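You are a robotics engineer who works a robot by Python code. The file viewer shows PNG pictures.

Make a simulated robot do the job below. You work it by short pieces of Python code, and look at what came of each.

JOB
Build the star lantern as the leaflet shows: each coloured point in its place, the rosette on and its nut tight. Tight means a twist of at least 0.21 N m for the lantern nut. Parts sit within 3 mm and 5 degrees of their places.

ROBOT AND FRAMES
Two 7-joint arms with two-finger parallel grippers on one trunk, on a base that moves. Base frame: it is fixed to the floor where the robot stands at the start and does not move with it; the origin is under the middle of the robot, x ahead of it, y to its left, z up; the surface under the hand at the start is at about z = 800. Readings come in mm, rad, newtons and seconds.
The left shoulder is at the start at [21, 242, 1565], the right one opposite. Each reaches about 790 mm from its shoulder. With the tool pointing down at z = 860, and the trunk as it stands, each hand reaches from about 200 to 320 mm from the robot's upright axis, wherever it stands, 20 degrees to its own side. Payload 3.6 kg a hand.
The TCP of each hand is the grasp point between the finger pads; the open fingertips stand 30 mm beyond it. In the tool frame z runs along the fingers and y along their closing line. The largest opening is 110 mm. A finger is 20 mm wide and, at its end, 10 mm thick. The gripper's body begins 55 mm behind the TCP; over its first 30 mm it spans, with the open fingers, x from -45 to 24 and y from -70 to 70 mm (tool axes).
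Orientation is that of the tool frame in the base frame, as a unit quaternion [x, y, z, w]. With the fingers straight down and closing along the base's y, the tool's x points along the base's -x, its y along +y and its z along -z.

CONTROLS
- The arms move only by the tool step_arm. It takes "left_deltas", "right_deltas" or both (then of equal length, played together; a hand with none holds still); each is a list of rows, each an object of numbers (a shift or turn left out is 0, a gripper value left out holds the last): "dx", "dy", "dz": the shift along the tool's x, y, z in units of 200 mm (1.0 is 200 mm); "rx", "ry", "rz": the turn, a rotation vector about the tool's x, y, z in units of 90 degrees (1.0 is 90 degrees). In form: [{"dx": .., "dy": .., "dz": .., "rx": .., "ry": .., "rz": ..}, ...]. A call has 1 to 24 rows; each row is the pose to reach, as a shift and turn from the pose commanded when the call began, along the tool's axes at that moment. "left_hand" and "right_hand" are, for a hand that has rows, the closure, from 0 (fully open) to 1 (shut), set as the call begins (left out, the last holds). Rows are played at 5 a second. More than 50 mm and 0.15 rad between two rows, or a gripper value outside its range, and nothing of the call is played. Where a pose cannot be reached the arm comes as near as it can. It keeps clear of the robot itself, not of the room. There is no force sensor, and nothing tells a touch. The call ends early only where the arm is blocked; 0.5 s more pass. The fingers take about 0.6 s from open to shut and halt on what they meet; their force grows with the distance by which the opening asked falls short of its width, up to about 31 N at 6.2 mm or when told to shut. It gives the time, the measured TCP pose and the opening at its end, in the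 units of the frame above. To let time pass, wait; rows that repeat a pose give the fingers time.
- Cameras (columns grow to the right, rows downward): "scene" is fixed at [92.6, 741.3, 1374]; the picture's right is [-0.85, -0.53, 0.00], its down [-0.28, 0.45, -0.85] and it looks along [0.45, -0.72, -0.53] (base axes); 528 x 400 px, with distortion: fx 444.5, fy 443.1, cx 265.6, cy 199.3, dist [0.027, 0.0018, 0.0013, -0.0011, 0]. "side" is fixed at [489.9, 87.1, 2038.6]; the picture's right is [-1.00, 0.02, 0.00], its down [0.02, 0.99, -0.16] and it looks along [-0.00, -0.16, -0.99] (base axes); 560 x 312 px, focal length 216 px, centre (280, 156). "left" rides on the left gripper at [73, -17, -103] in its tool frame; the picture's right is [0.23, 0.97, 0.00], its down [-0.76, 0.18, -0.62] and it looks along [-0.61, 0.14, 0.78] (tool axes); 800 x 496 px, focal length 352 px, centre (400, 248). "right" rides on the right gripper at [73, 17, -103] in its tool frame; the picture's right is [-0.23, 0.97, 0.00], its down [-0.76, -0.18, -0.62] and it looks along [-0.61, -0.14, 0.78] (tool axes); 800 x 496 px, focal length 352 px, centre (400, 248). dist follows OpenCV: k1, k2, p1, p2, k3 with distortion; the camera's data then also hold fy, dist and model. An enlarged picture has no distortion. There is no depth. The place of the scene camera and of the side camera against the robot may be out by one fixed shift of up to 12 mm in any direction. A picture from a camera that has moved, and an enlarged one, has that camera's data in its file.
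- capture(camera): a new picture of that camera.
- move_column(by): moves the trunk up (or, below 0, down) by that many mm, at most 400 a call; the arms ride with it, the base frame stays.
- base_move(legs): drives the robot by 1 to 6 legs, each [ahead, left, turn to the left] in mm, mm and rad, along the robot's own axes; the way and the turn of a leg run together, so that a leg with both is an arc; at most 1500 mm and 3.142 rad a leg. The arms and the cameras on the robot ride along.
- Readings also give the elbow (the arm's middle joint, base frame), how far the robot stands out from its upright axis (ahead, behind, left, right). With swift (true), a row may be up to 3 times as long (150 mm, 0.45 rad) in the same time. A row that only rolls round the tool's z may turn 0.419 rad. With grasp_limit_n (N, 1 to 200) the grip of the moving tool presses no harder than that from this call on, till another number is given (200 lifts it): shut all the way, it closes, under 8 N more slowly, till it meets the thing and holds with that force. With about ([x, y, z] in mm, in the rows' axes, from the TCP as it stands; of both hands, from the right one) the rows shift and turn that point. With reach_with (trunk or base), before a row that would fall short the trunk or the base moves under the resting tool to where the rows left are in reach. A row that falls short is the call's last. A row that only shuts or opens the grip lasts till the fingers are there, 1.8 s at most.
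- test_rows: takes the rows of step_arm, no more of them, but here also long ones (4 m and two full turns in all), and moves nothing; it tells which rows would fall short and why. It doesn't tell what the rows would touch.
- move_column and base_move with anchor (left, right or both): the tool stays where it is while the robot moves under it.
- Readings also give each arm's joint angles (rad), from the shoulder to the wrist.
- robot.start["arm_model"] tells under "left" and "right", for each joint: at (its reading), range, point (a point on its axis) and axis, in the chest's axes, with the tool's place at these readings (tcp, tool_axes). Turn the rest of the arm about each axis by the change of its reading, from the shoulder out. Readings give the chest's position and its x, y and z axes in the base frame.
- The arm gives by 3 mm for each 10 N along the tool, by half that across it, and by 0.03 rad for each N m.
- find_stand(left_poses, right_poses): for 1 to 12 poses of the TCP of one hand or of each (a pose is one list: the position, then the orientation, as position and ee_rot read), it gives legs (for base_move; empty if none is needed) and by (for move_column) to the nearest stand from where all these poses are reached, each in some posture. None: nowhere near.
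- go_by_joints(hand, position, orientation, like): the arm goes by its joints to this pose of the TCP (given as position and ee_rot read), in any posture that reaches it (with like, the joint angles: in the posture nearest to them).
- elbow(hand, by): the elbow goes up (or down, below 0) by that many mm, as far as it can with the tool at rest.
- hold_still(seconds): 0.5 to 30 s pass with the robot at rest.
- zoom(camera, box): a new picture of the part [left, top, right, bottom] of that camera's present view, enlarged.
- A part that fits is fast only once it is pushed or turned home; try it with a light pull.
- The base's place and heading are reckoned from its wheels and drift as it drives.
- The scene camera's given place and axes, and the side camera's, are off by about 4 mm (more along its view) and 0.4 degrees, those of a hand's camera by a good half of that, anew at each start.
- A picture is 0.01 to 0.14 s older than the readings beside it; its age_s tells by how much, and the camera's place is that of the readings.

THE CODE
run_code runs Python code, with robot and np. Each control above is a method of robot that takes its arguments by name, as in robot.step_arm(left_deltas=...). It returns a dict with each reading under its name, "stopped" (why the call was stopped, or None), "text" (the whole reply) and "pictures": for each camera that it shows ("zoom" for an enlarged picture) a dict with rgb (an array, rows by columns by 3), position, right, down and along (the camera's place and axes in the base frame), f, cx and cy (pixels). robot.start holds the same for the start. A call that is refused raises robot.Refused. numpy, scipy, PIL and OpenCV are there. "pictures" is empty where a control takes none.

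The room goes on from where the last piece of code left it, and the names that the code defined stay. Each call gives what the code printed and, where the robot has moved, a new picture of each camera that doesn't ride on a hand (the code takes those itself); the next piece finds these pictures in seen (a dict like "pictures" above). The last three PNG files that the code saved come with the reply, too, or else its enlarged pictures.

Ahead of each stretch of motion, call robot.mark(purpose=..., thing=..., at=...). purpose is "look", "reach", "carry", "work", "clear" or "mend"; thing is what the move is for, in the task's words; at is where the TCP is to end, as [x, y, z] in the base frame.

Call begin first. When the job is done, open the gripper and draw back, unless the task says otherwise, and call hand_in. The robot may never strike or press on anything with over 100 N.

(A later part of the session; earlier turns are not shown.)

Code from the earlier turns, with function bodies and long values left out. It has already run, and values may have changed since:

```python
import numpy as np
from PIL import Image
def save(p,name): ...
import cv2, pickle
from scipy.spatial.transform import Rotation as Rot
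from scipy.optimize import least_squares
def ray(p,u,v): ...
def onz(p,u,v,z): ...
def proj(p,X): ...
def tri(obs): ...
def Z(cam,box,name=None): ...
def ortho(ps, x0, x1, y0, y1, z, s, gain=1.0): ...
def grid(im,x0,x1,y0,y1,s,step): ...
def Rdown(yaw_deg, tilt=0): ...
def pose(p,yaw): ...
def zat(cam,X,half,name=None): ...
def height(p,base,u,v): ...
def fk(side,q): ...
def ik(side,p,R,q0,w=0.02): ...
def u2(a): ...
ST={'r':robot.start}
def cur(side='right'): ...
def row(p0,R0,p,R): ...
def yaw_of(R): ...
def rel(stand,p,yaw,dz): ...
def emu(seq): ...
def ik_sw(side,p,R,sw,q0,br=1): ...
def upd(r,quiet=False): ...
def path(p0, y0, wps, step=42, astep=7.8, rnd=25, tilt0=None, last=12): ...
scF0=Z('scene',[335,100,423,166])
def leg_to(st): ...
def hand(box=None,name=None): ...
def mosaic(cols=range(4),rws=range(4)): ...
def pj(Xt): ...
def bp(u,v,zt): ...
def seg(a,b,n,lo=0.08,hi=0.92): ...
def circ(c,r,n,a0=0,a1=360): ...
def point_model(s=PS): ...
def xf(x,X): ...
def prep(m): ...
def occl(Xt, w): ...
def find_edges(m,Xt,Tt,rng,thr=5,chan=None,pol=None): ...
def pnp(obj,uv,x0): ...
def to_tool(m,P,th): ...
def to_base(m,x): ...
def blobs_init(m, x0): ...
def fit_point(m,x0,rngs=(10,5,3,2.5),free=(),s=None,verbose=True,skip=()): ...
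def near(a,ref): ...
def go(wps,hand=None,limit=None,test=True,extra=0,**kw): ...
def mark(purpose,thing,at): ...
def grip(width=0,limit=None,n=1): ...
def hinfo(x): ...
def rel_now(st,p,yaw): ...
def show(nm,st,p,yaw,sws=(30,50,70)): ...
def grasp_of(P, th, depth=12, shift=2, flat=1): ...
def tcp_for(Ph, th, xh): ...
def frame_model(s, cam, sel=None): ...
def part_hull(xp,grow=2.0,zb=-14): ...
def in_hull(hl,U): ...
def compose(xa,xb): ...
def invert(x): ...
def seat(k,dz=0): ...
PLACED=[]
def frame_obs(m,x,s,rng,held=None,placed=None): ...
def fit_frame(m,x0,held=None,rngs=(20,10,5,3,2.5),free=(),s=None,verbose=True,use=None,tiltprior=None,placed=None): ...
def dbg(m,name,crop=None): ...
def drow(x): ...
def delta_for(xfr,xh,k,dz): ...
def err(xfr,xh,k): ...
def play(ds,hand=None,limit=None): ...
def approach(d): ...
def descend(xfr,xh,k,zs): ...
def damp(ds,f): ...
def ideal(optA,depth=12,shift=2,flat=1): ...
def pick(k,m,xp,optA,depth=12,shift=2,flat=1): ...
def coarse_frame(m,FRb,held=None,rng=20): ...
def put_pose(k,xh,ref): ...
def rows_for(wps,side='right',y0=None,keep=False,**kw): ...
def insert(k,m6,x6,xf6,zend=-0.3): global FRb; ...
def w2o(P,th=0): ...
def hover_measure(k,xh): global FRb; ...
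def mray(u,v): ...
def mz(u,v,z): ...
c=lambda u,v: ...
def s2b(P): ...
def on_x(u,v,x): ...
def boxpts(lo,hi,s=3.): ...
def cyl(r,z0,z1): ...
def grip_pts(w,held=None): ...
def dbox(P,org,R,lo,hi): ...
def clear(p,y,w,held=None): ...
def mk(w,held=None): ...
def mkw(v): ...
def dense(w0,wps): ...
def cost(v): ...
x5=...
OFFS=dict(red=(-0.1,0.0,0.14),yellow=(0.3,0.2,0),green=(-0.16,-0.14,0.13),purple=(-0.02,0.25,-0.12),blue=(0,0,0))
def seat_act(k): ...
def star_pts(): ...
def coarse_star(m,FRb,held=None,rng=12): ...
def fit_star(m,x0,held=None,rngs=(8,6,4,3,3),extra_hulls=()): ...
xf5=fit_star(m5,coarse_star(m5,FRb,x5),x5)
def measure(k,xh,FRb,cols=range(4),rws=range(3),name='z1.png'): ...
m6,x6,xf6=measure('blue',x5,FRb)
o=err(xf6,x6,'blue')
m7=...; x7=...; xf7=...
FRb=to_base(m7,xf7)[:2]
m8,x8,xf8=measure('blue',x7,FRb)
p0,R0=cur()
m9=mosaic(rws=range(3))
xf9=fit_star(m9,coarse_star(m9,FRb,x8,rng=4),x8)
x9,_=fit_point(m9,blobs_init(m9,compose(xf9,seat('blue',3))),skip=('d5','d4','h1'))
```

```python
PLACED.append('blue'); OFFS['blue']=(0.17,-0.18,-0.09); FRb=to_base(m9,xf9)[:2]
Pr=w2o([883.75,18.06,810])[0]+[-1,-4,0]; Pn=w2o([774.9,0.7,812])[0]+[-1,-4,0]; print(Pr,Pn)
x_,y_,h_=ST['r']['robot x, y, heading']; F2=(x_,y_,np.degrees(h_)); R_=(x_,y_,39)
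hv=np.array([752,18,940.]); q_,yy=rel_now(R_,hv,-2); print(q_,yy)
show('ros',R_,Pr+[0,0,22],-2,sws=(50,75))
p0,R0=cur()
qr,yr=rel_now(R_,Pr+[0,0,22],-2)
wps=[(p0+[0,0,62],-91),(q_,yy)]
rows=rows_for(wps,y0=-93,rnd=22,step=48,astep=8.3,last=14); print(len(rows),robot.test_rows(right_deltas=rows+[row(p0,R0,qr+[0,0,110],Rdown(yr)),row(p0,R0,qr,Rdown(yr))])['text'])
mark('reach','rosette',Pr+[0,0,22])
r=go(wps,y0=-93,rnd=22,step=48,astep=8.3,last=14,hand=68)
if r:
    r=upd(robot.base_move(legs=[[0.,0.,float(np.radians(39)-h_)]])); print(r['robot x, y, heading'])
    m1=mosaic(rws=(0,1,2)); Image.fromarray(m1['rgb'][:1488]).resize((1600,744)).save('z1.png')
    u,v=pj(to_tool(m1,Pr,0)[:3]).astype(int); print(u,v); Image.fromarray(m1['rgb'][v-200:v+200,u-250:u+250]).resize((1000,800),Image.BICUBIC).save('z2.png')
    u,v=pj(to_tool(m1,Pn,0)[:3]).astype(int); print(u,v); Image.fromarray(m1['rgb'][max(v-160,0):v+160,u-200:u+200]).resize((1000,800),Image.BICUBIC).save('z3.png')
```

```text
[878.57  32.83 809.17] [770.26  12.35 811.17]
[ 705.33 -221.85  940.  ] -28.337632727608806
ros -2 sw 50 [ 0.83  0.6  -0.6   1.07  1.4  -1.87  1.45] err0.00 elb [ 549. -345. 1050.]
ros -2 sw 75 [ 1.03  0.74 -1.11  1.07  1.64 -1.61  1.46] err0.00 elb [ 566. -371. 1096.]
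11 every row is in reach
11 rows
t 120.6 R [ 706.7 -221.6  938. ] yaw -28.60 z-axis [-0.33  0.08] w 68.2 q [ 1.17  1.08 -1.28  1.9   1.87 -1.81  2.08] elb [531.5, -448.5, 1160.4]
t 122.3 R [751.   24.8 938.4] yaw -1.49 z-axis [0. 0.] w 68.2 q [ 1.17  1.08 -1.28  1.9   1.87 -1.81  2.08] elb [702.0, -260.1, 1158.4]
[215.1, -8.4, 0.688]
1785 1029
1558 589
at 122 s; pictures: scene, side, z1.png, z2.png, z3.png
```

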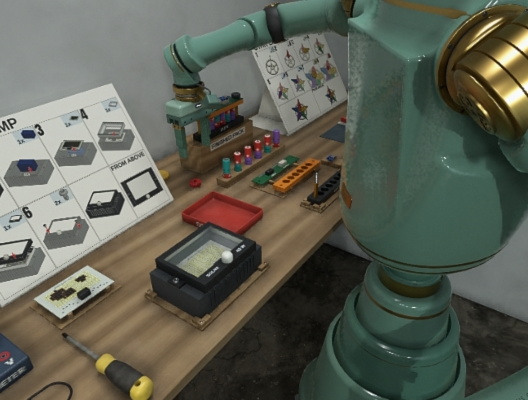

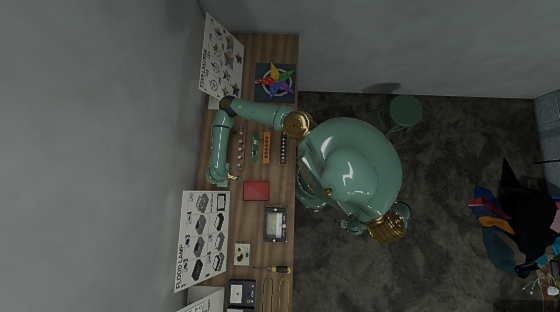

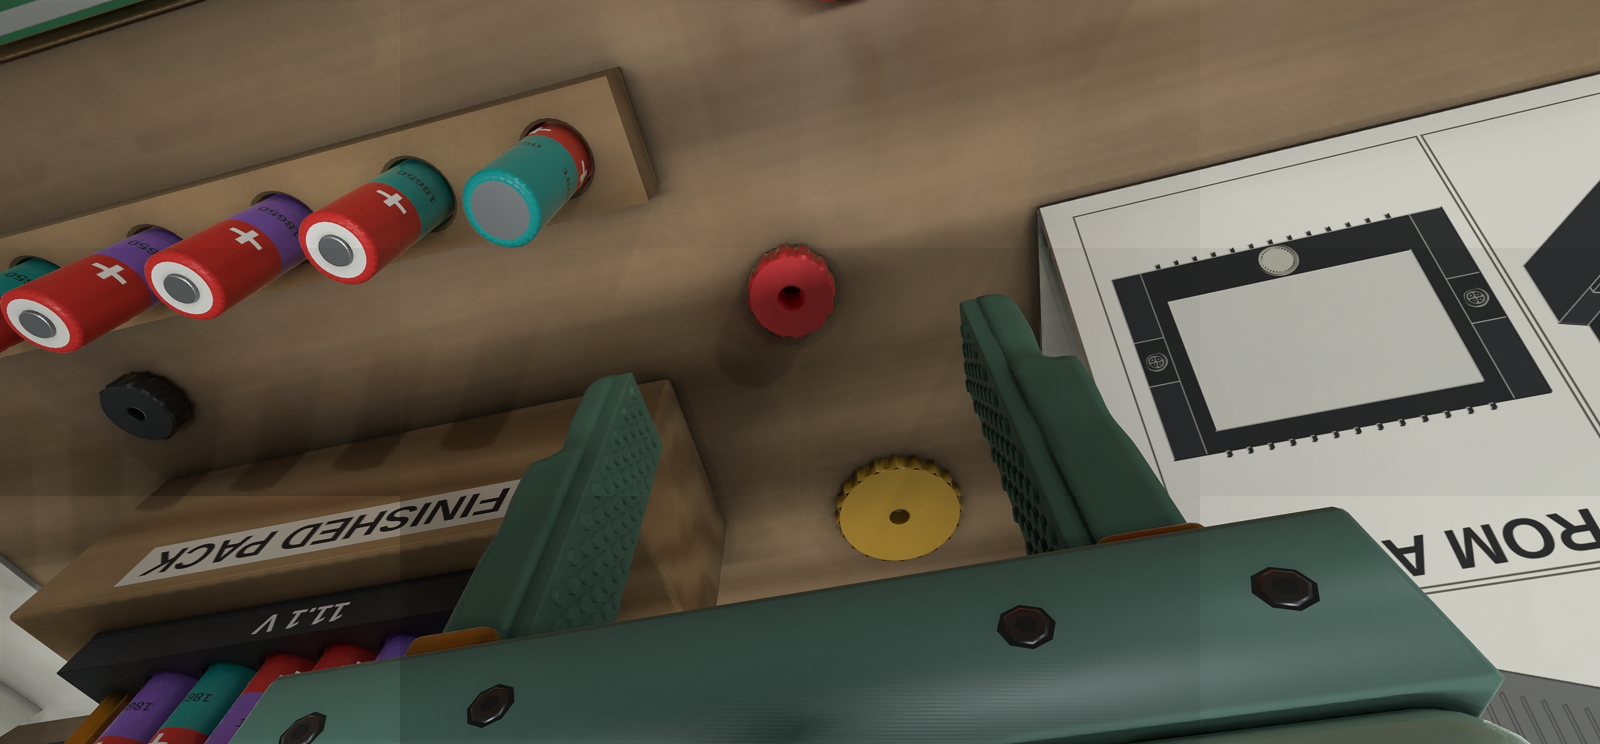

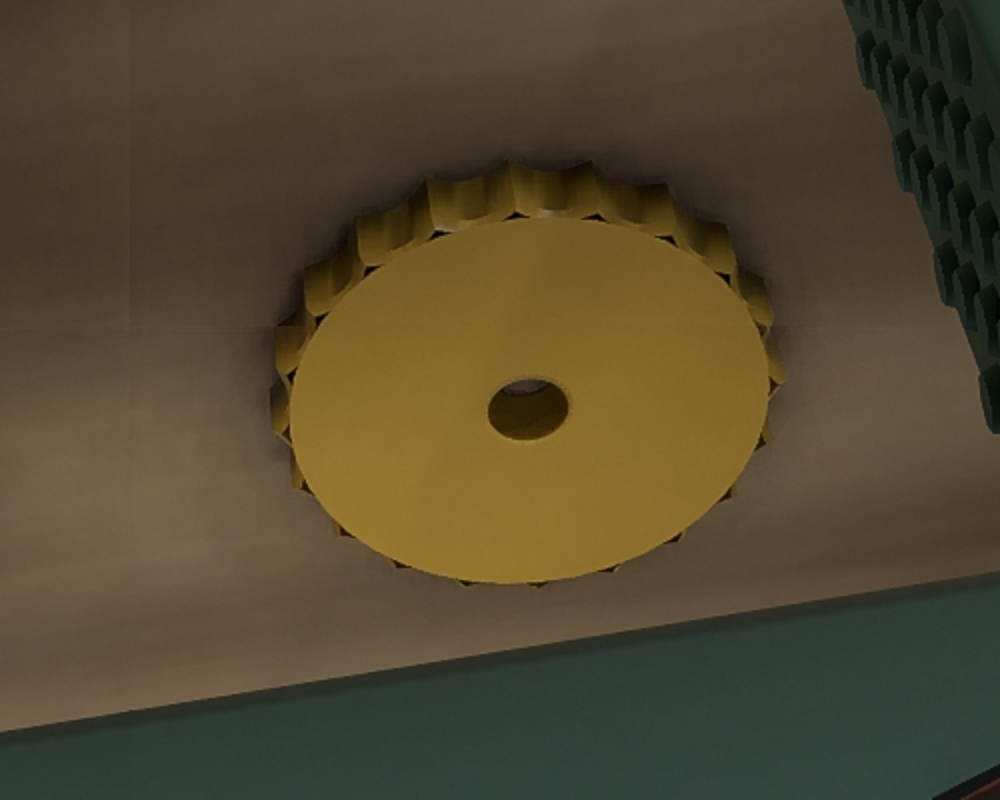

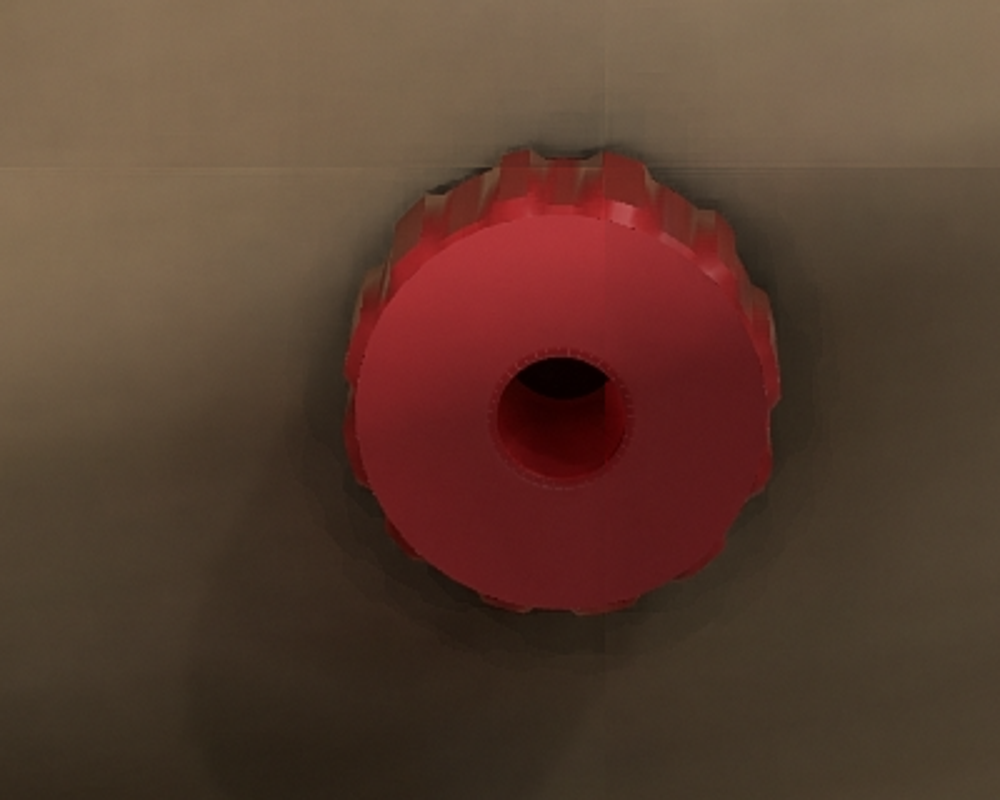

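```python
T_bt=np.r_[m1['tcp'],m1['R'].as_rotvec()]
ZT=798.1
cr=lambda u,v:(1785-250+(u+.5)/2-.5,1029-200+(v+.5)/2-.5)
cn=lambda u,v:(1558-200+(u+.5)/2.5-.5,589-160+(v+.5)/2.5-.5)
def fit_circles(m,c0,radii,nrm=(0,0,-1),rngs=(10,5,3,2),thr=2.5,fixr=False,verbose=True,zs=None):
    # concentric circles on one plane (tool frame); centre x,y free, plus radii or (fixr) depth
    c=np.array(c0,float); radii=np.array(radii,float); R=Rot.align_vectors([nrm],[[0,0,-1]])[0]; zs=np.zeros(len(radii)) if zs is None else zs
    def mod(c,radii):
        E=[circ((0,0,z),r,90 if r>8 else 48) for r,z in zip(radii,zs)]; return R.apply(np.vstack([e[0] for e in E]))+c,R.apply(np.vstack([e[1] for e in E])),np.concatenate([[i]*len(e[0]) for i,e in enumerate(E)])
    for rng in rngs:
        X,Tn,L=mod(c,radii); Q,N,ok=find_edges(m,X,Tn,rng,thr=thr); ok&=~occl(X,m['w'])
        un=(lambda v:(v,radii)) if fixr else (lambda v:(np.r_[v[:2],c[2]],v[2:]))
        so=least_squares(lambda v:((pj(mod(*un(v))[0])-Q)*N).sum(1)[ok],c if fixr else np.r_[c[:2],radii],loss='cauchy',f_scale=max(.4,rng/5)); c,radii=un(so.x)
    m['dbg']=(Q[ok],so.fun)
    if verbose: print('circles',c,radii,[(int((L[ok]==i).sum()),round(float(np.median(np.abs(so.fun[L[ok]==i]))),2)) for i in range(len(radii)) if (L[ok]==i).any()])
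    return c,radii
for zt in (806,808,810):
    c0=bp(*cr(528,408),m1['tcp'][2]-zt); c,rr=fit_circles(m1,c0,[24.8,4.2]); Cb=xf(T_bt,c)
    print(zt,Cb,'tooth bottoms r',[round(float(np.linalg.norm((mz(*cr(*uv),ZT)-Cb)[:2])),2) for uv in [(510,159),(591,161),(428,178),(668,184)]],'far tooth tops',[round(float(np.linalg.norm((mz(*cr(*uv),zt-1)-Cb)[:2])),2) for uv in [(539,588),(467,587),(786,381),(271,405)]],'hole bottom',np.linalg.norm((mz(*cr(525,394),ZT)-Cb)[:2]))
for zt in (808,810,812):
    c0=bp(*cn(562,419),m1['tcp'][2]-zt); c,rr=fit_circles(m1,c0,[13.9,4.4]); Cb=xf(T_bt,c)
    print(zt,Cb,'tooth bottoms r',[round(float(np.linalg.norm((mz(*cn(*uv),ZT)-Cb)[:2])),2) for uv in [(530,148),(604,150),(645,163)]],'far tooth tops',[round(float(np.linalg.norm((mz(*cn(*uv),zt-1)-Cb)[:2])),2) for uv in [(600,616),(510,612),(780,385),(345,440)]],'hole bottom',np.linalg.norm((mz(*cn(563,400),ZT)-Cb)[:2]))
print('leaflet corner',mz(2*1039,2*207,803),'plate',mz(2*1039,2*320,800),'box',mz(2*668,2*380,798),mz(2*725,2*520,798))
```

```text
circles [-131.92   13.89  132.4 ] [26.16  4.37] [(83, 0.16), (48, 0.06)]
806 [883.23  35.25 806.  ] tooth bottoms r [28.16, 28.15, 28.15, 28.19] far tooth tops [28.24, 28.17, 28.19, 28.09] hole bottom 4.5034019015452715
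circles [-130.18   13.91  130.4 ] [25.94  4.33] [(83, 0.16), (48, 0.06)]
808 [881.5   35.32 808.  ] tooth bottoms r [26.43, 26.56, 26.46, 26.91] far tooth tops [28.01, 27.94, 27.95, 27.85] hole bottom 6.236895671997715
circles [-128.45   13.93  128.4 ] [25.72  4.29] [(83, 0.16), (48, 0.06)]
810 [879.77  35.39 810.  ] tooth bottoms r [24.7, 24.99, 24.78, 25.68] far tooth tops [27.78, 27.71, 27.71, 27.61] hole bottom 7.970392529265826
circles [-23.03  -8.66 130.4 ] [14.26  4.41] [(74, 0.17), (43, 0.29)]
808 [773.8   15.54 808.  ] tooth bottoms r [15.44, 15.46, 15.41] far tooth tops [15.54, 15.46, 15.31, 15.23] hole bottom 2.753015006529709
circles [-22.22  -8.45 128.4 ] [14.14  4.37] [(74, 0.17), (43, 0.29)]
810 [772.99  15.78 810.  ] tooth bottoms r [14.61, 14.62, 14.63] far tooth tops [15.41, 15.33, 15.17, 15.1] hole bottom 3.595772387845464
circles [-21.4   -8.23 126.4 ] [14.02  4.34] [(74, 0.17), (43, 0.29)]
812 [772.18  16.01 812.  ] tooth bottoms r [13.78, 13.79, 13.84] far tooth tops [15.28, 15.2, 15.04, 14.97] hole bottom 4.439012748755282
leaflet corner [766.21 101.36 803.  ] plate [807.98 100.22 800.  ] box [798.03 -40.88 798.  ] [872.1  -42.06 798.  ]
at 122 s; pictures: none, as the robot has not moved
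```

```python
Pr=np.array([883.2,35.3,806.1]); Pn=np.array([772.2,16.0,812.1])
gR=np.array([Pr[0],Pr[1],831.0]); mark('reach','rosette',gR)
r=go([([850,23,908],-2),([882,25,872],-2),([883,33,850],-2)],y0=-2,step=32,rnd=10,last=9)
m2=mosaic(cols=(1,2),rws=(0,1,2)); c0=to_tool(m2,Pr,0)[:3]; c2,rr=fit_circles(m2,c0,[26.15,4.37],rngs=(25,12,6,3,2),fixr=True); print(m2['tcp']+m2['R'].apply(c2)); fit_circles(m2,c2,[26.15,4.37],rngs=(3,2))
dbg(m2,'z1.png',(1000,300,2200,1300))
```

```text
8 rows
t 125.1 R [884.1  33.1 848.3] yaw -2.18 z-axis [0.   0.11] w 68.2 q [ 1.1   0.8  -1.2   1.11  1.72 -1.6   1.48] elb [700.7, -183.3, 1113.8]
circles [ 0.6   2.   42.87] [26.15  4.37] [(81, 0.21), (45, 0.4)]
[883.58  35.21 805.43]
circles [ 0.61  2.01 42.87] [26.15  4.41] [(81, 0.24), (45, 0.12)]
at 125 s; pictures: scene, side, z1.png
```

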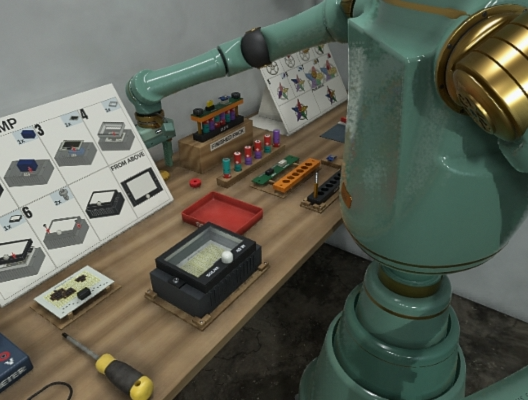

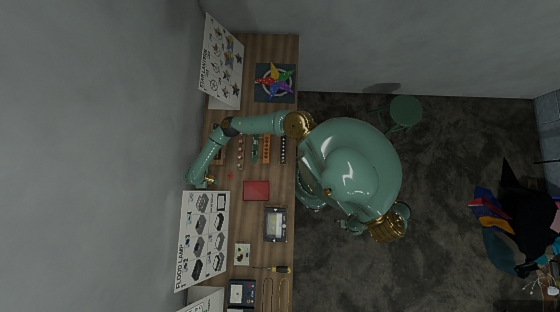

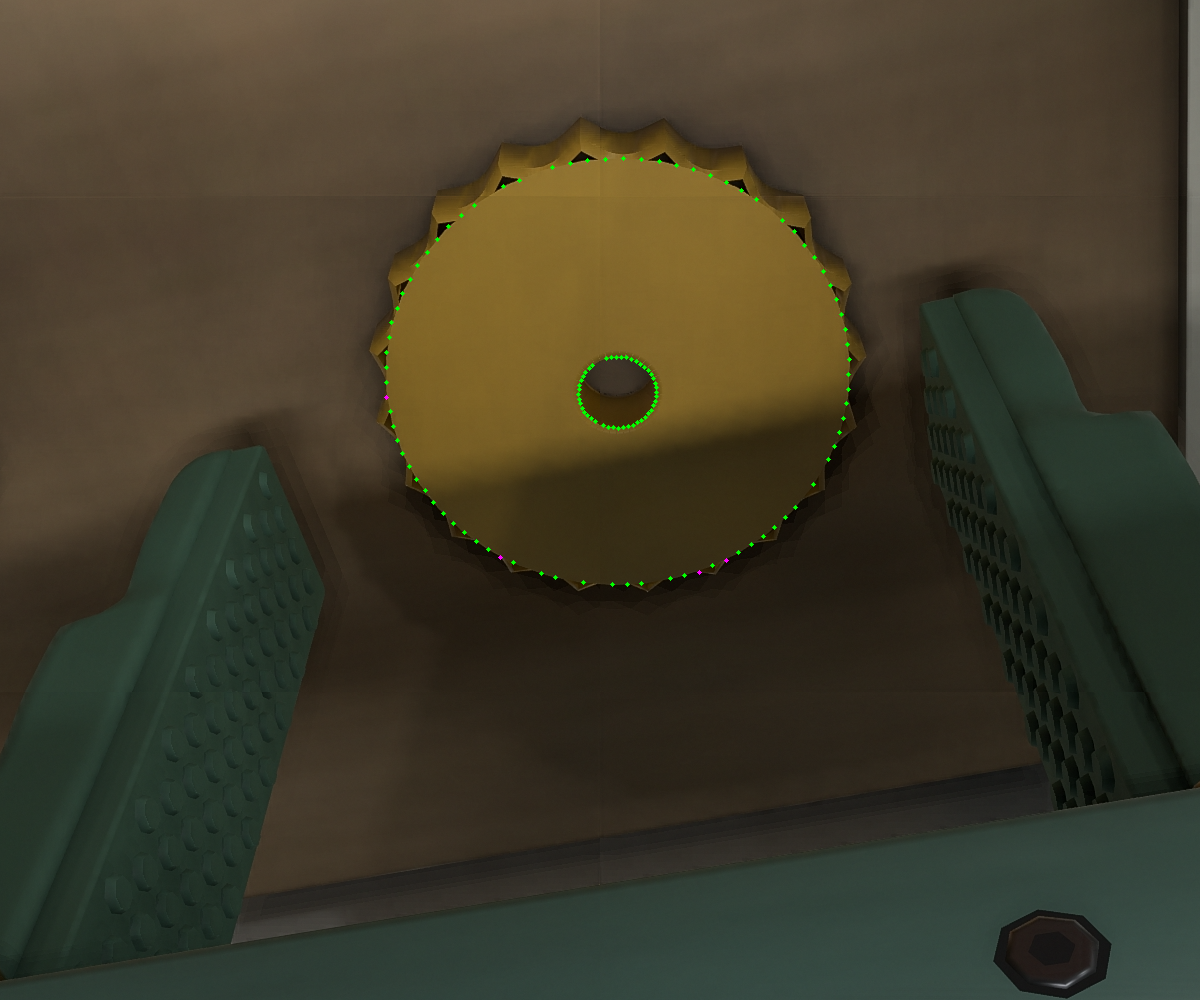

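```python
RR=[26.1,4.39]
c2,_=fit_circles(m2,c2,RR,rngs=(3,2),fixr=True)
d=np.r_[c2-[0,-0.3,24.6],0,0,0]; print(d)
play([d*[.7,.7,.35,0,0,0],d*[1,1,.7,0,0,0],d*[1,1,.92,0,0,0],d])
grip(0,200)
m3=mosaic(cols=(1,2),rws=(0,1,2)); c3,_=fit_circles(m3,[0,-0.3,24.6],RR,rngs=(20,10,5,3,2),fixr=True); dbg(m3,'z1.png',(1000,300,2200,1300)); print(m3['tcp']+m3['R'].apply(c3))
```

```text
circles [ 0.74  2.03 42.61] [26.1   4.39] [(81, 0.24), (45, 0.14)]
[ 0.74  2.33 18.01  0.    0.    0.  ]
t 126.0 R [881.6  34.3 832.2] yaw -2.18 z-axis [0.   0.11] w 68.2 q [ 1.08  0.76 -1.2   1.06  1.69 -1.56  1.45] elb [699.1, -174.4, 1105.1]
t 127.0 R [881.3  34.1 831.9] yaw -2.18 z-axis [0.   0.11] w 53.8 q [ 1.08  0.76 -1.2   1.06  1.69 -1.56  1.45] elb [699.1, -174.4, 1105.1]
circles [ 0.28 -0.34 25.24] [26.1   4.39] [(78, 0.27), (45, 0.26)]
[881.01  33.82 806.66]
at 127 s; pictures: scene, side, z1.png
```

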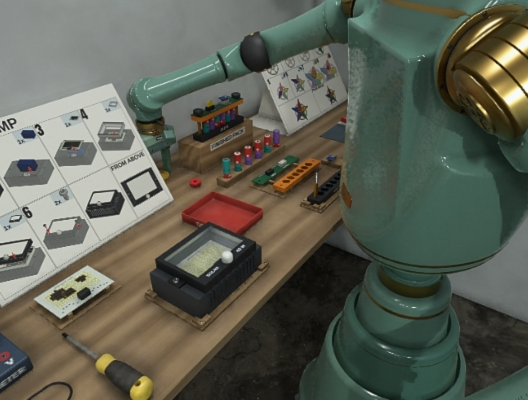

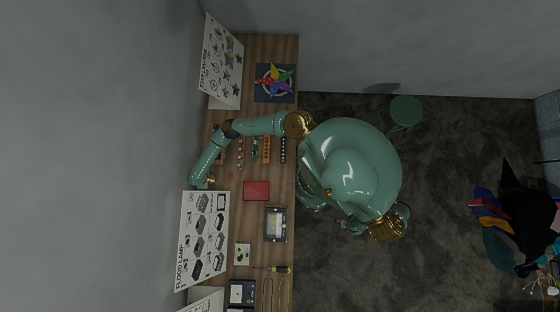

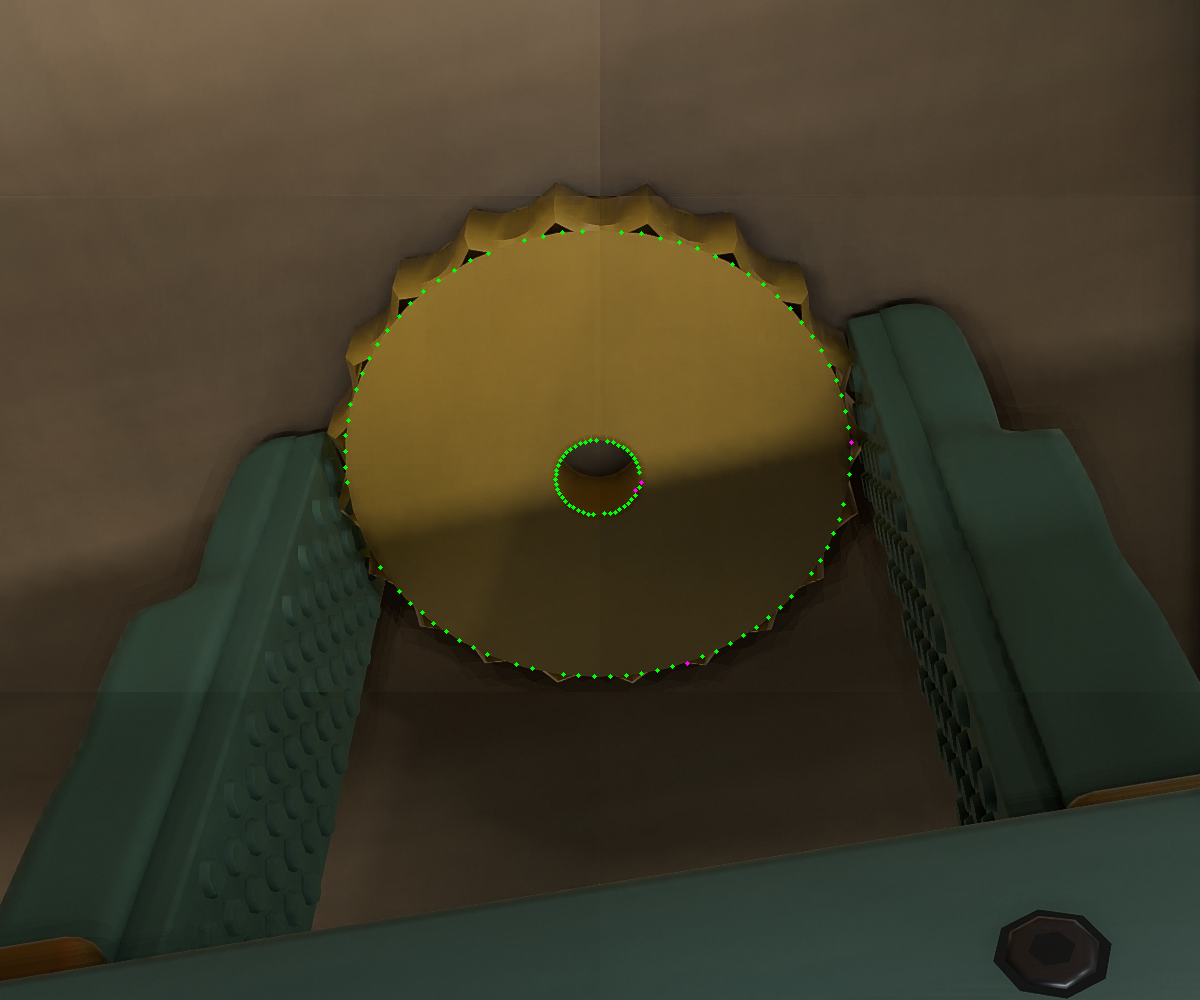

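```python
ph=[np.degrees(np.arctan2(*(bp(u+1000,v+300,c3[2]+8)-c3)[[1,0]])) for u,v in [(557,184),(648,183),(473,210),(733,213)]]; print(ph,np.array(ph)%18)
tooth=np.mean(np.array(ph)%18)
yR=(FRb[1]-(180-tooth)+9)%18-9; print('yaw',yR)
tgt=FRb[0]+[0,0,14+8+25.2]
mark('carry','rosette',tgt)
r=go([([882,32,848],-2),([881,24,872],-2),([850,22,908],-2),([752,12,935],-2)],y0=-2,step=32,rnd=8,last=16)
if r and r['right_gripper_width']>50:
    h_=r['robot x, y, heading'][2]
    r=upd(robot.base_move(legs=[[0.,0.,float(np.radians(12.5)-h_)]])); print(r['robot x, y, heading'])
    r=go([([590,-450,925],yR),(tgt+[0,0,48],yR)],y0=-28,rnd=30,step=46,last=14)
def disc_hull(c,R,h): return cv2.convexHull(pj(np.vstack([circ(np.array(c)+[0,0,z],R+2,36)[0] for z in (0,h)])).astype(np.float32))
if r and r['right_gripper_width']>50:
    m5=mosaic(rws=range(3)); c5,_=fit_circles(m5,c3,RR,fixr=True); hl=disc_hull(c5,28,8)
    xf5=fit_star(m5,coarse_star(m5,FRb,hl,rng=14),hl); print('rosette in frame',xf(invert(xf5),c5),'tilt',np.degrees(Rot.from_rotvec(xf5[3:]).apply([0,0,1])[:2])); dbg(m5,'z1.png',(600,0,2600,1400)); FRb=to_base(m5,xf5)[:2]
```

```text
[np.float64(5.133947066409487), np.float64(23.07991997544631), np.float64(-12.58509859516366), np.float64(41.13144528809848)] [5.13 5.08 5.41 5.13]
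yaw 3.3375687427359253
7 rows
t 128.8 R [753.8  12.9 935.9] yaw -2.29 z-axis [-0.   -0.11] w 53.8 q [ 1.14  1.11 -1.25  1.91  1.86 -1.8   2.06] elb [698.8, -270.2, 1159.1]
t 130.4 R [ 701.9 -238.1  936.9] yaw -29.66 z-axis [-0.25 -0.05] w 53.8 q [ 1.14  1.11 -1.25  1.91  1.86 -1.8   2.06] elb [522.4, -463.8, 1158.8]
[217.3, -5.5, 0.208]
11 rows
t 133.6 R [ 503.5 -557.9  901.4] yaw 3.32 z-axis [-0.01  0.34] w 53.5 q [ 0.89  2.   -1.65  1.88  1.9  -0.84  0.18] elb [310.3, -535.4, 1305.9]
circles [ 0.38 -0.34 25.26] [26.1   4.39] [(68, 0.34), (40, 0.34)]
star fit {'blue': (119, 0.32), 'green': (153, 0.39), 'purple': (112, 1.17), 'red': (71, 0.47), 'ring': (97, 0.24), 'yellow': (129, 0.66)} (array([ 504.68, -557.86,  808.12]), np.float64(-2.0201673264541213), array([-0.16, -0.02]))
rosette in frame [-1.34 -0.28 68.02] tilt [0.15 0.33]
at 134 s; pictures: scene, side, z1.png
```

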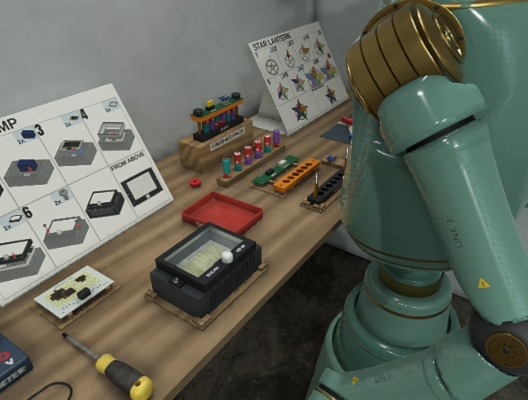

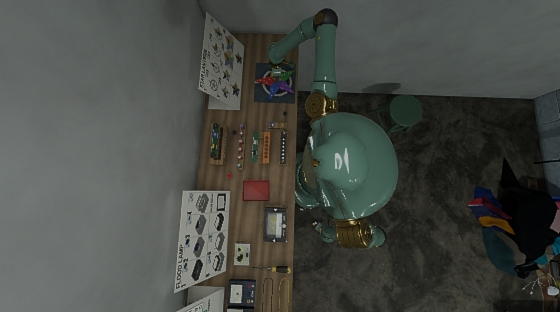

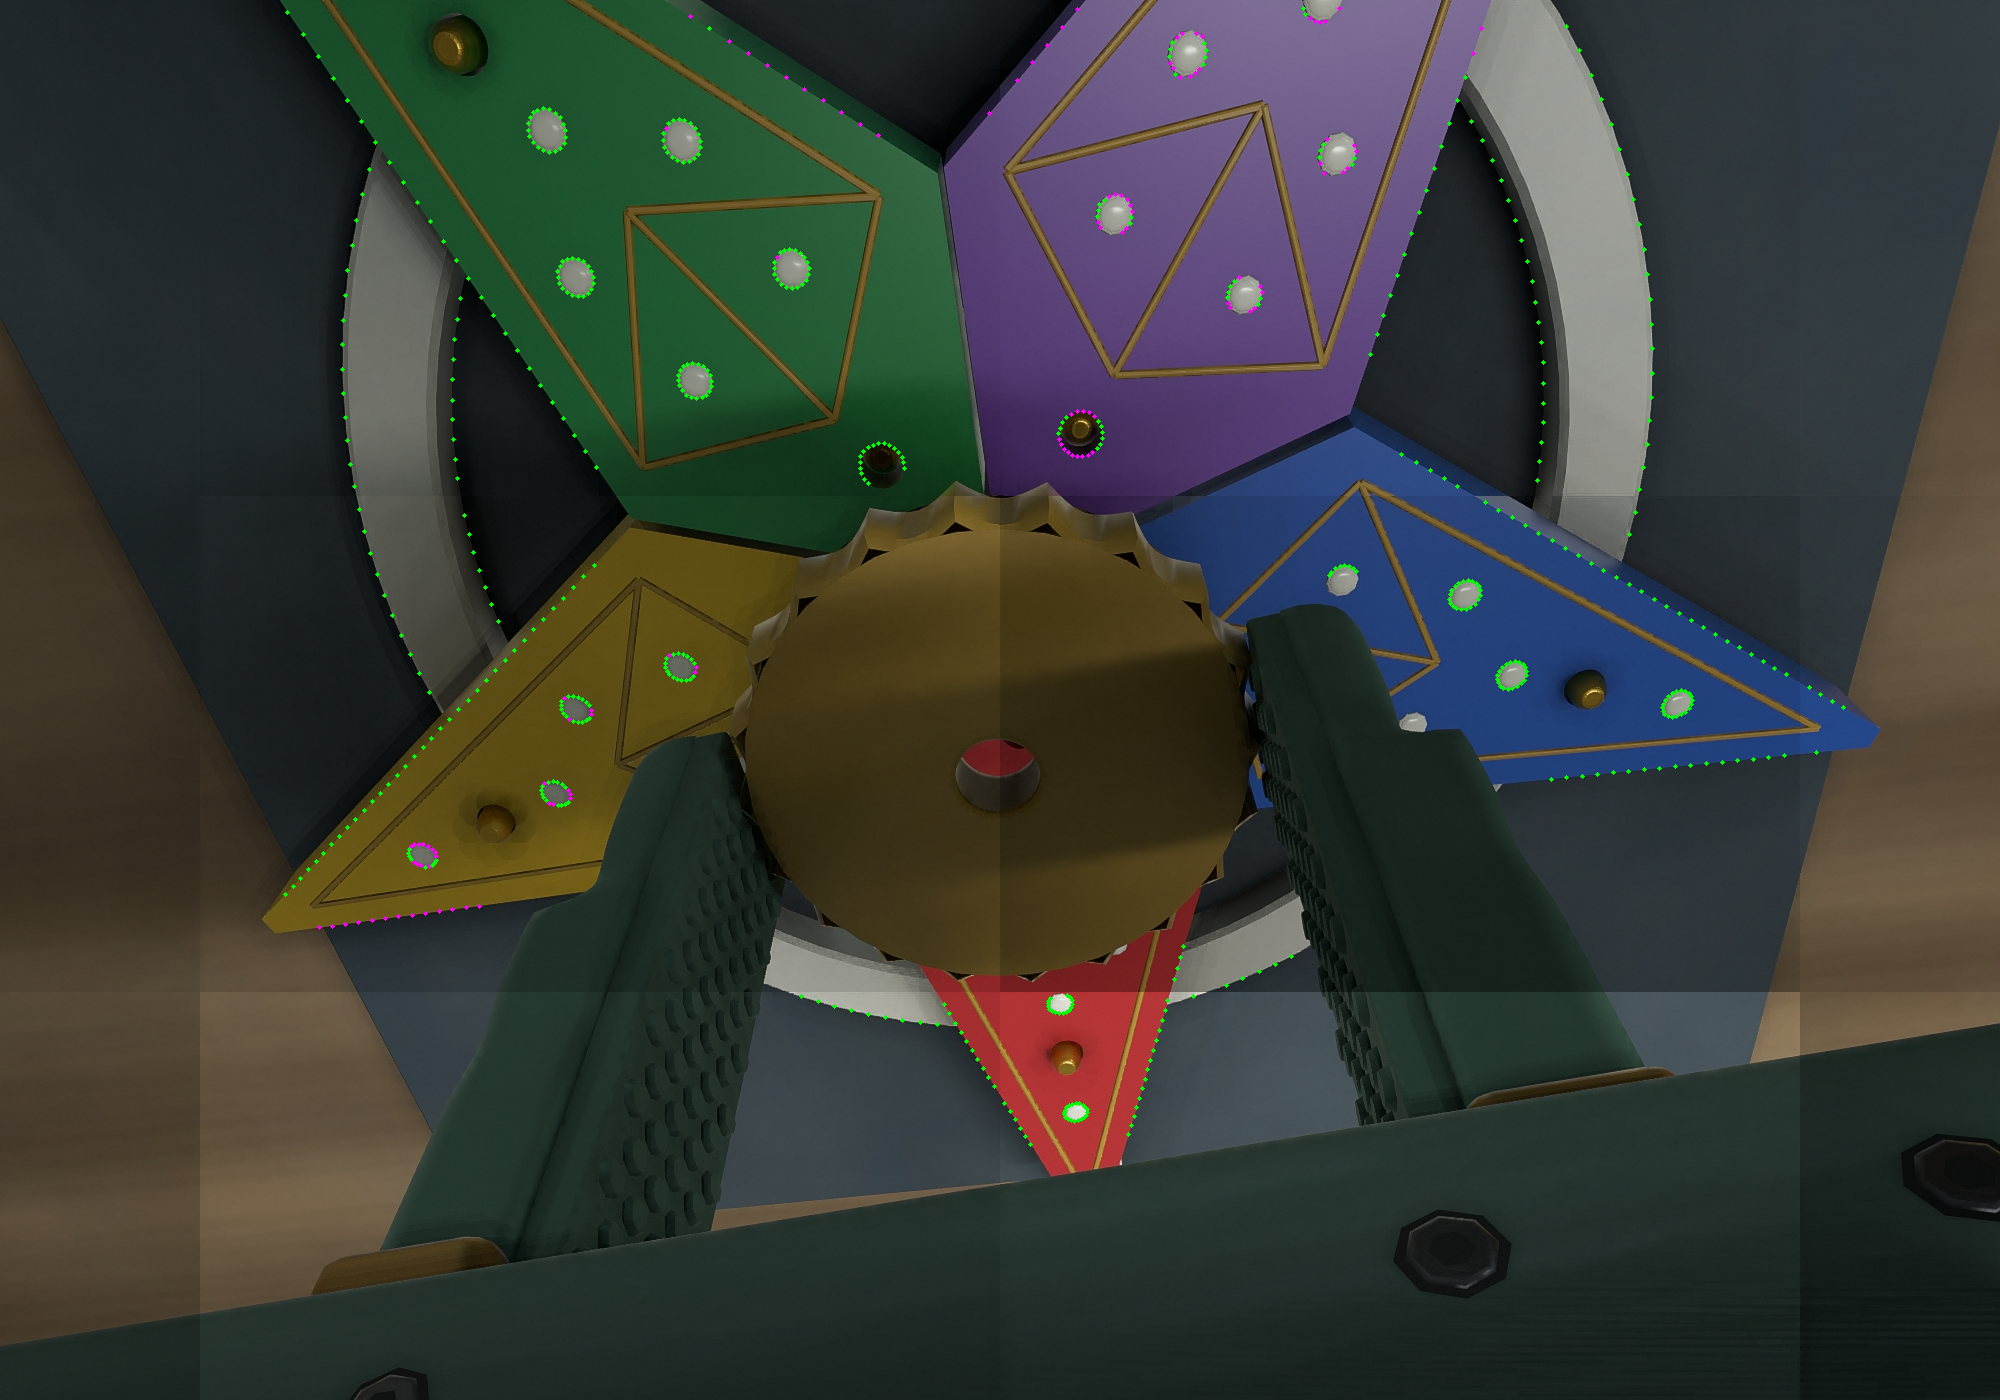

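```python
B=onz(scF0,517/2,357/2,812); print('stud height',height(scF0,B,530/2,247/2)); B=onz(scF0,297/2,438/2,812); print('peg',height(scF0,B,302/2,377/2))
def disc_delta(xfr,c,ztop,turn=0):
    # level the hand on the frame, and put the held disc's top centre on the stud's axis at ztop
    n=Rot.from_rotvec(xfr[3:]).apply([0,0,1]); R=Rot.align_vectors([n],[[0,0,-1]])[0]*Rot.from_euler('z',turn,degrees=True)
    return np.r_[xf(xfr,np.array([0,0,ztop]))-R.apply(c),R.as_rotvec()]
def disc_measure(c,radii,R,h,rng=4):
    global FRb
    m=mosaic(rws=range(3)); c,_=fit_circles(m,c,radii,fixr=True); hl=disc_hull(c,R,h)
    xfr=fit_star(m,coarse_star(m,FRb,hl,rng=rng),hl); e=xf(invert(xfr),c); print('disc top in frame',e,'tilt',np.degrees(Rot.from_rotvec(xfr[3:]).apply([0,0,1])[:2])); FRb=to_base(m,xfr)[:2]
    Image.fromarray(m['rgb'][300:1300,1000:2200]).save('z1.png'); return m,c,xfr,e
mark('carry','rosette',tgt)
d=disc_delta(xf5,c5,44); play([d*[.6,.6,.35,.6,.6,.6],d*[1,1,.75,1,1,1],d*[1,1,.95,1,1,1],d])
m6,c6,xf6,e=disc_measure(c5,RR,28,8)
```

```text
stud height 30.999991676553236
peg 16.860405962494042
t 134.7 R [ 503.7 -556.6  877.6] yaw 3.44 z-axis [ 0.24 -0.22] w 53.5 q [ 0.91  1.94 -1.72  1.85  1.84 -0.78  0.2 ] elb [321.9, -537.9, 1289.1]
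circles [ 0.34 -0.34 25.3 ] [26.1   4.39] [(67, 0.29), (44, 0.13)]
star fit {'blue': (114, 0.29), 'green': (135, 0.37), 'purple': (85, 1.3), 'red': (88, 0.48), 'ring': (88, 0.35), 'yellow': (99, 0.74)} (array([ 504.25, -557.58,  807.99]), np.float64(-1.8618748150320963), array([-0.11,  0.14]))
disc top in frame [-0.69  0.39 44.32] tilt [-0.12 -0.09]
at 135 s; pictures: scene, side, z1.png
```

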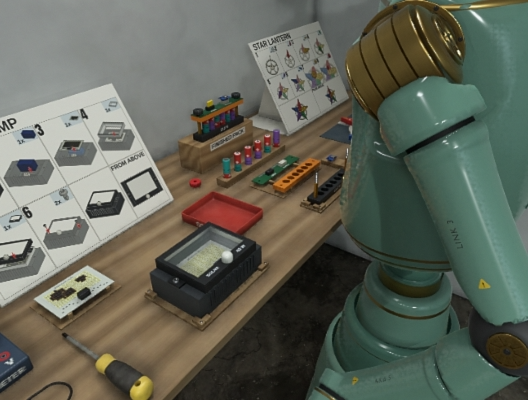

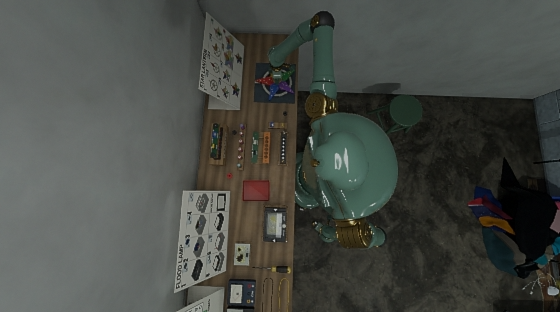

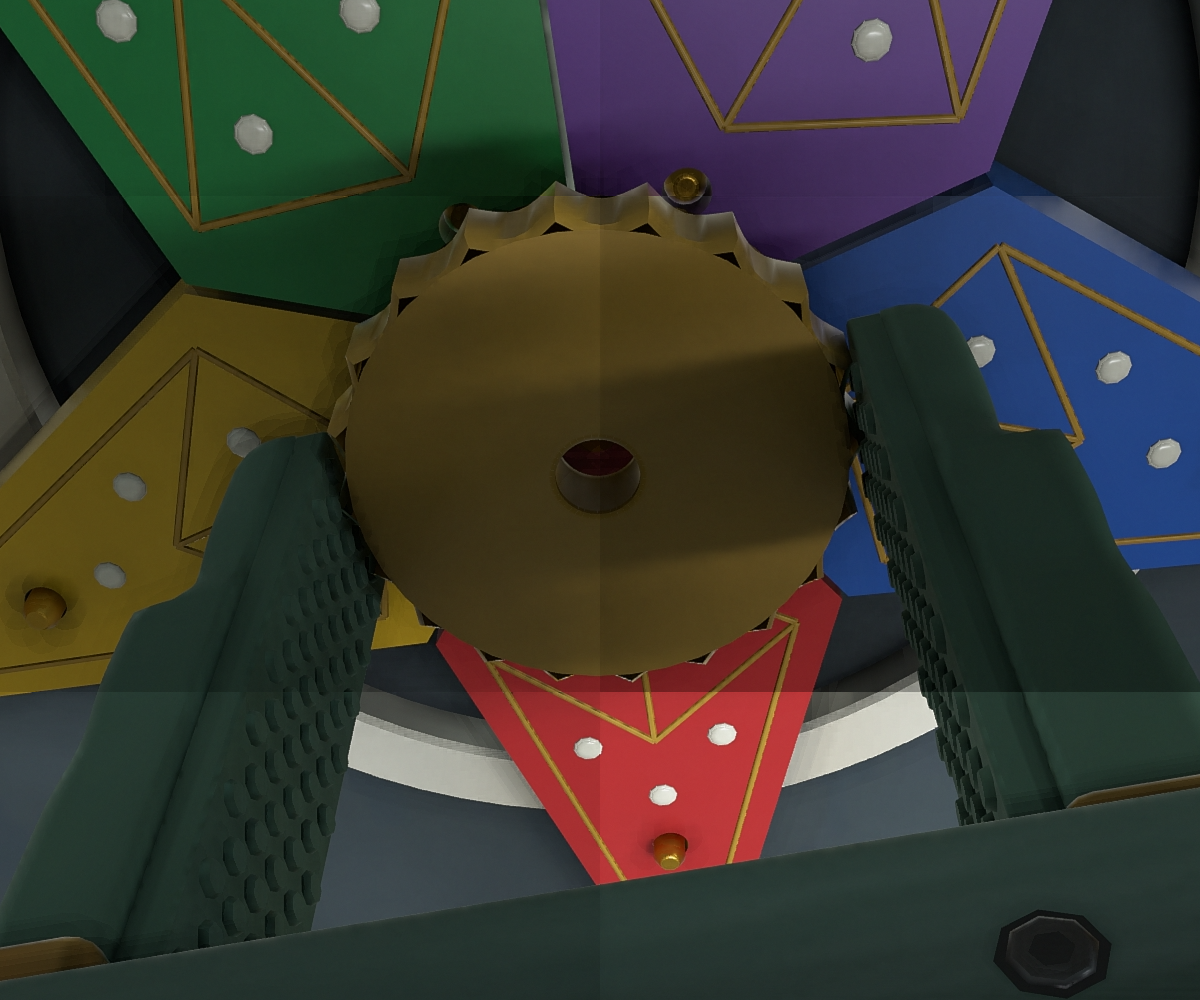

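```python
play(damp([disc_delta(xf6,c6,z) for z in (42.5,40.5,38,35)],0.85))
m7,c7,xf7,e=disc_measure(c6,RR,28,8)
```

```text
t 135.8 R [ 505.5 -558.3  869.1] yaw 3.44 z-axis [ 0.24 -0.22] w 53.5 q [ 0.91  1.92 -1.73  1.82  1.83 -0.75  0.2 ] elb [325.7, -538.6, 1284.3]
circles [ 0.38 -0.33 25.21] [26.1   4.39] [(67, 0.41), (45, 0.07)]
star fit {'blue': (115, 0.29), 'green': (135, 0.39), 'purple': (76, 1.15), 'red': (92, 0.53), 'ring': (86, 0.3), 'yellow': (95, 0.74)} (array([ 504.92, -557.94,  808.41]), np.float64(-1.8847659986133056), array([-0.11,  0.12]))
disc top in frame [ 0.42 -0.87 35.48] tilt [-0.12 -0.11]
at 136 s; pictures: scene, side, z1.png
```

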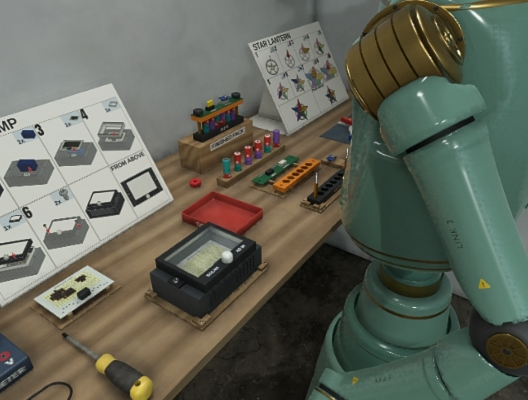

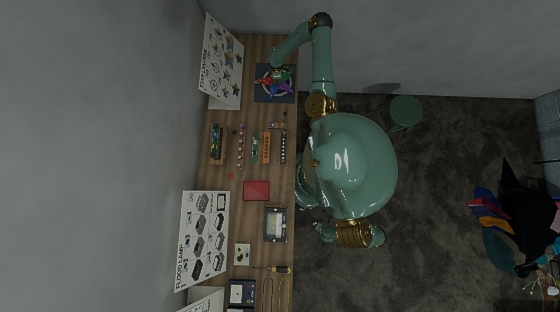

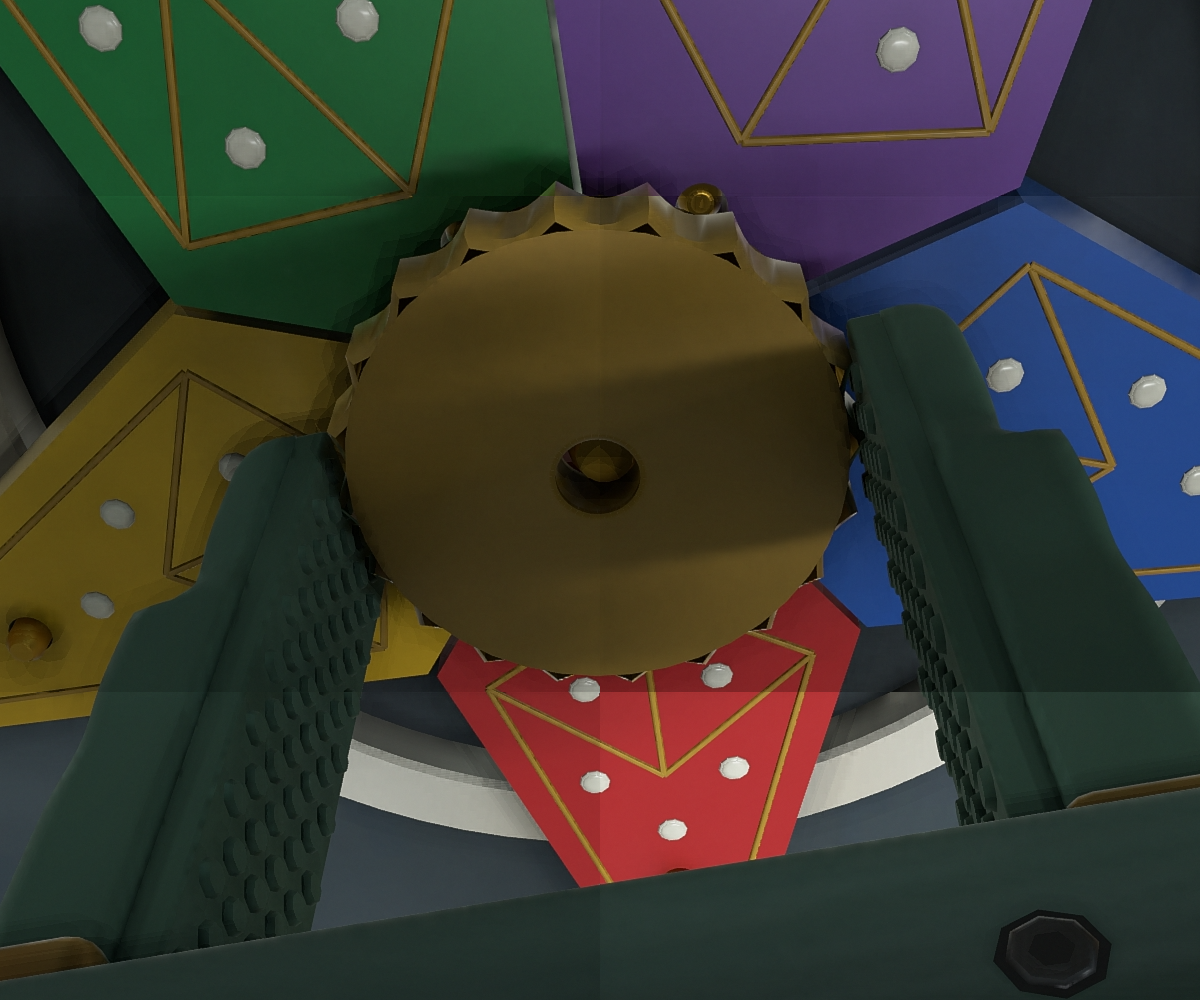

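```python
play(damp([disc_delta(xf7,c7,z) for z in (33,29.5,26,23.3,22)],0.6))
m8,c8,xf8,e=disc_measure(c7,RR,28,8)
```

```text
t 137.0 R [ 505.7 -557.1  856.3] yaw 3.32 z-axis [ 0.23 -0.11] w 53.8 q [ 0.9   1.89 -1.76  1.8   1.81 -0.71  0.2 ] elb [332.6, -537.2, 1281.8]
circles [ 0.31 -0.34 25.35] [26.1   4.39] [(75, 0.35), (34, 0.4)]
star fit {'blue': (113, 0.28), 'green': (136, 0.39), 'purple': (72, 1.05), 'red': (78, 0.62), 'ring': (82, 0.39), 'yellow': (92, 0.84)} (array([ 505.72, -557.54,  808.64]), np.float64(-1.9678115736222717), array([-0.13,  0.06]))
disc top in frame [-0.16  0.   22.31] tilt [-0.1  -0.05]
at 137 s; pictures: scene, side, z1.png
```

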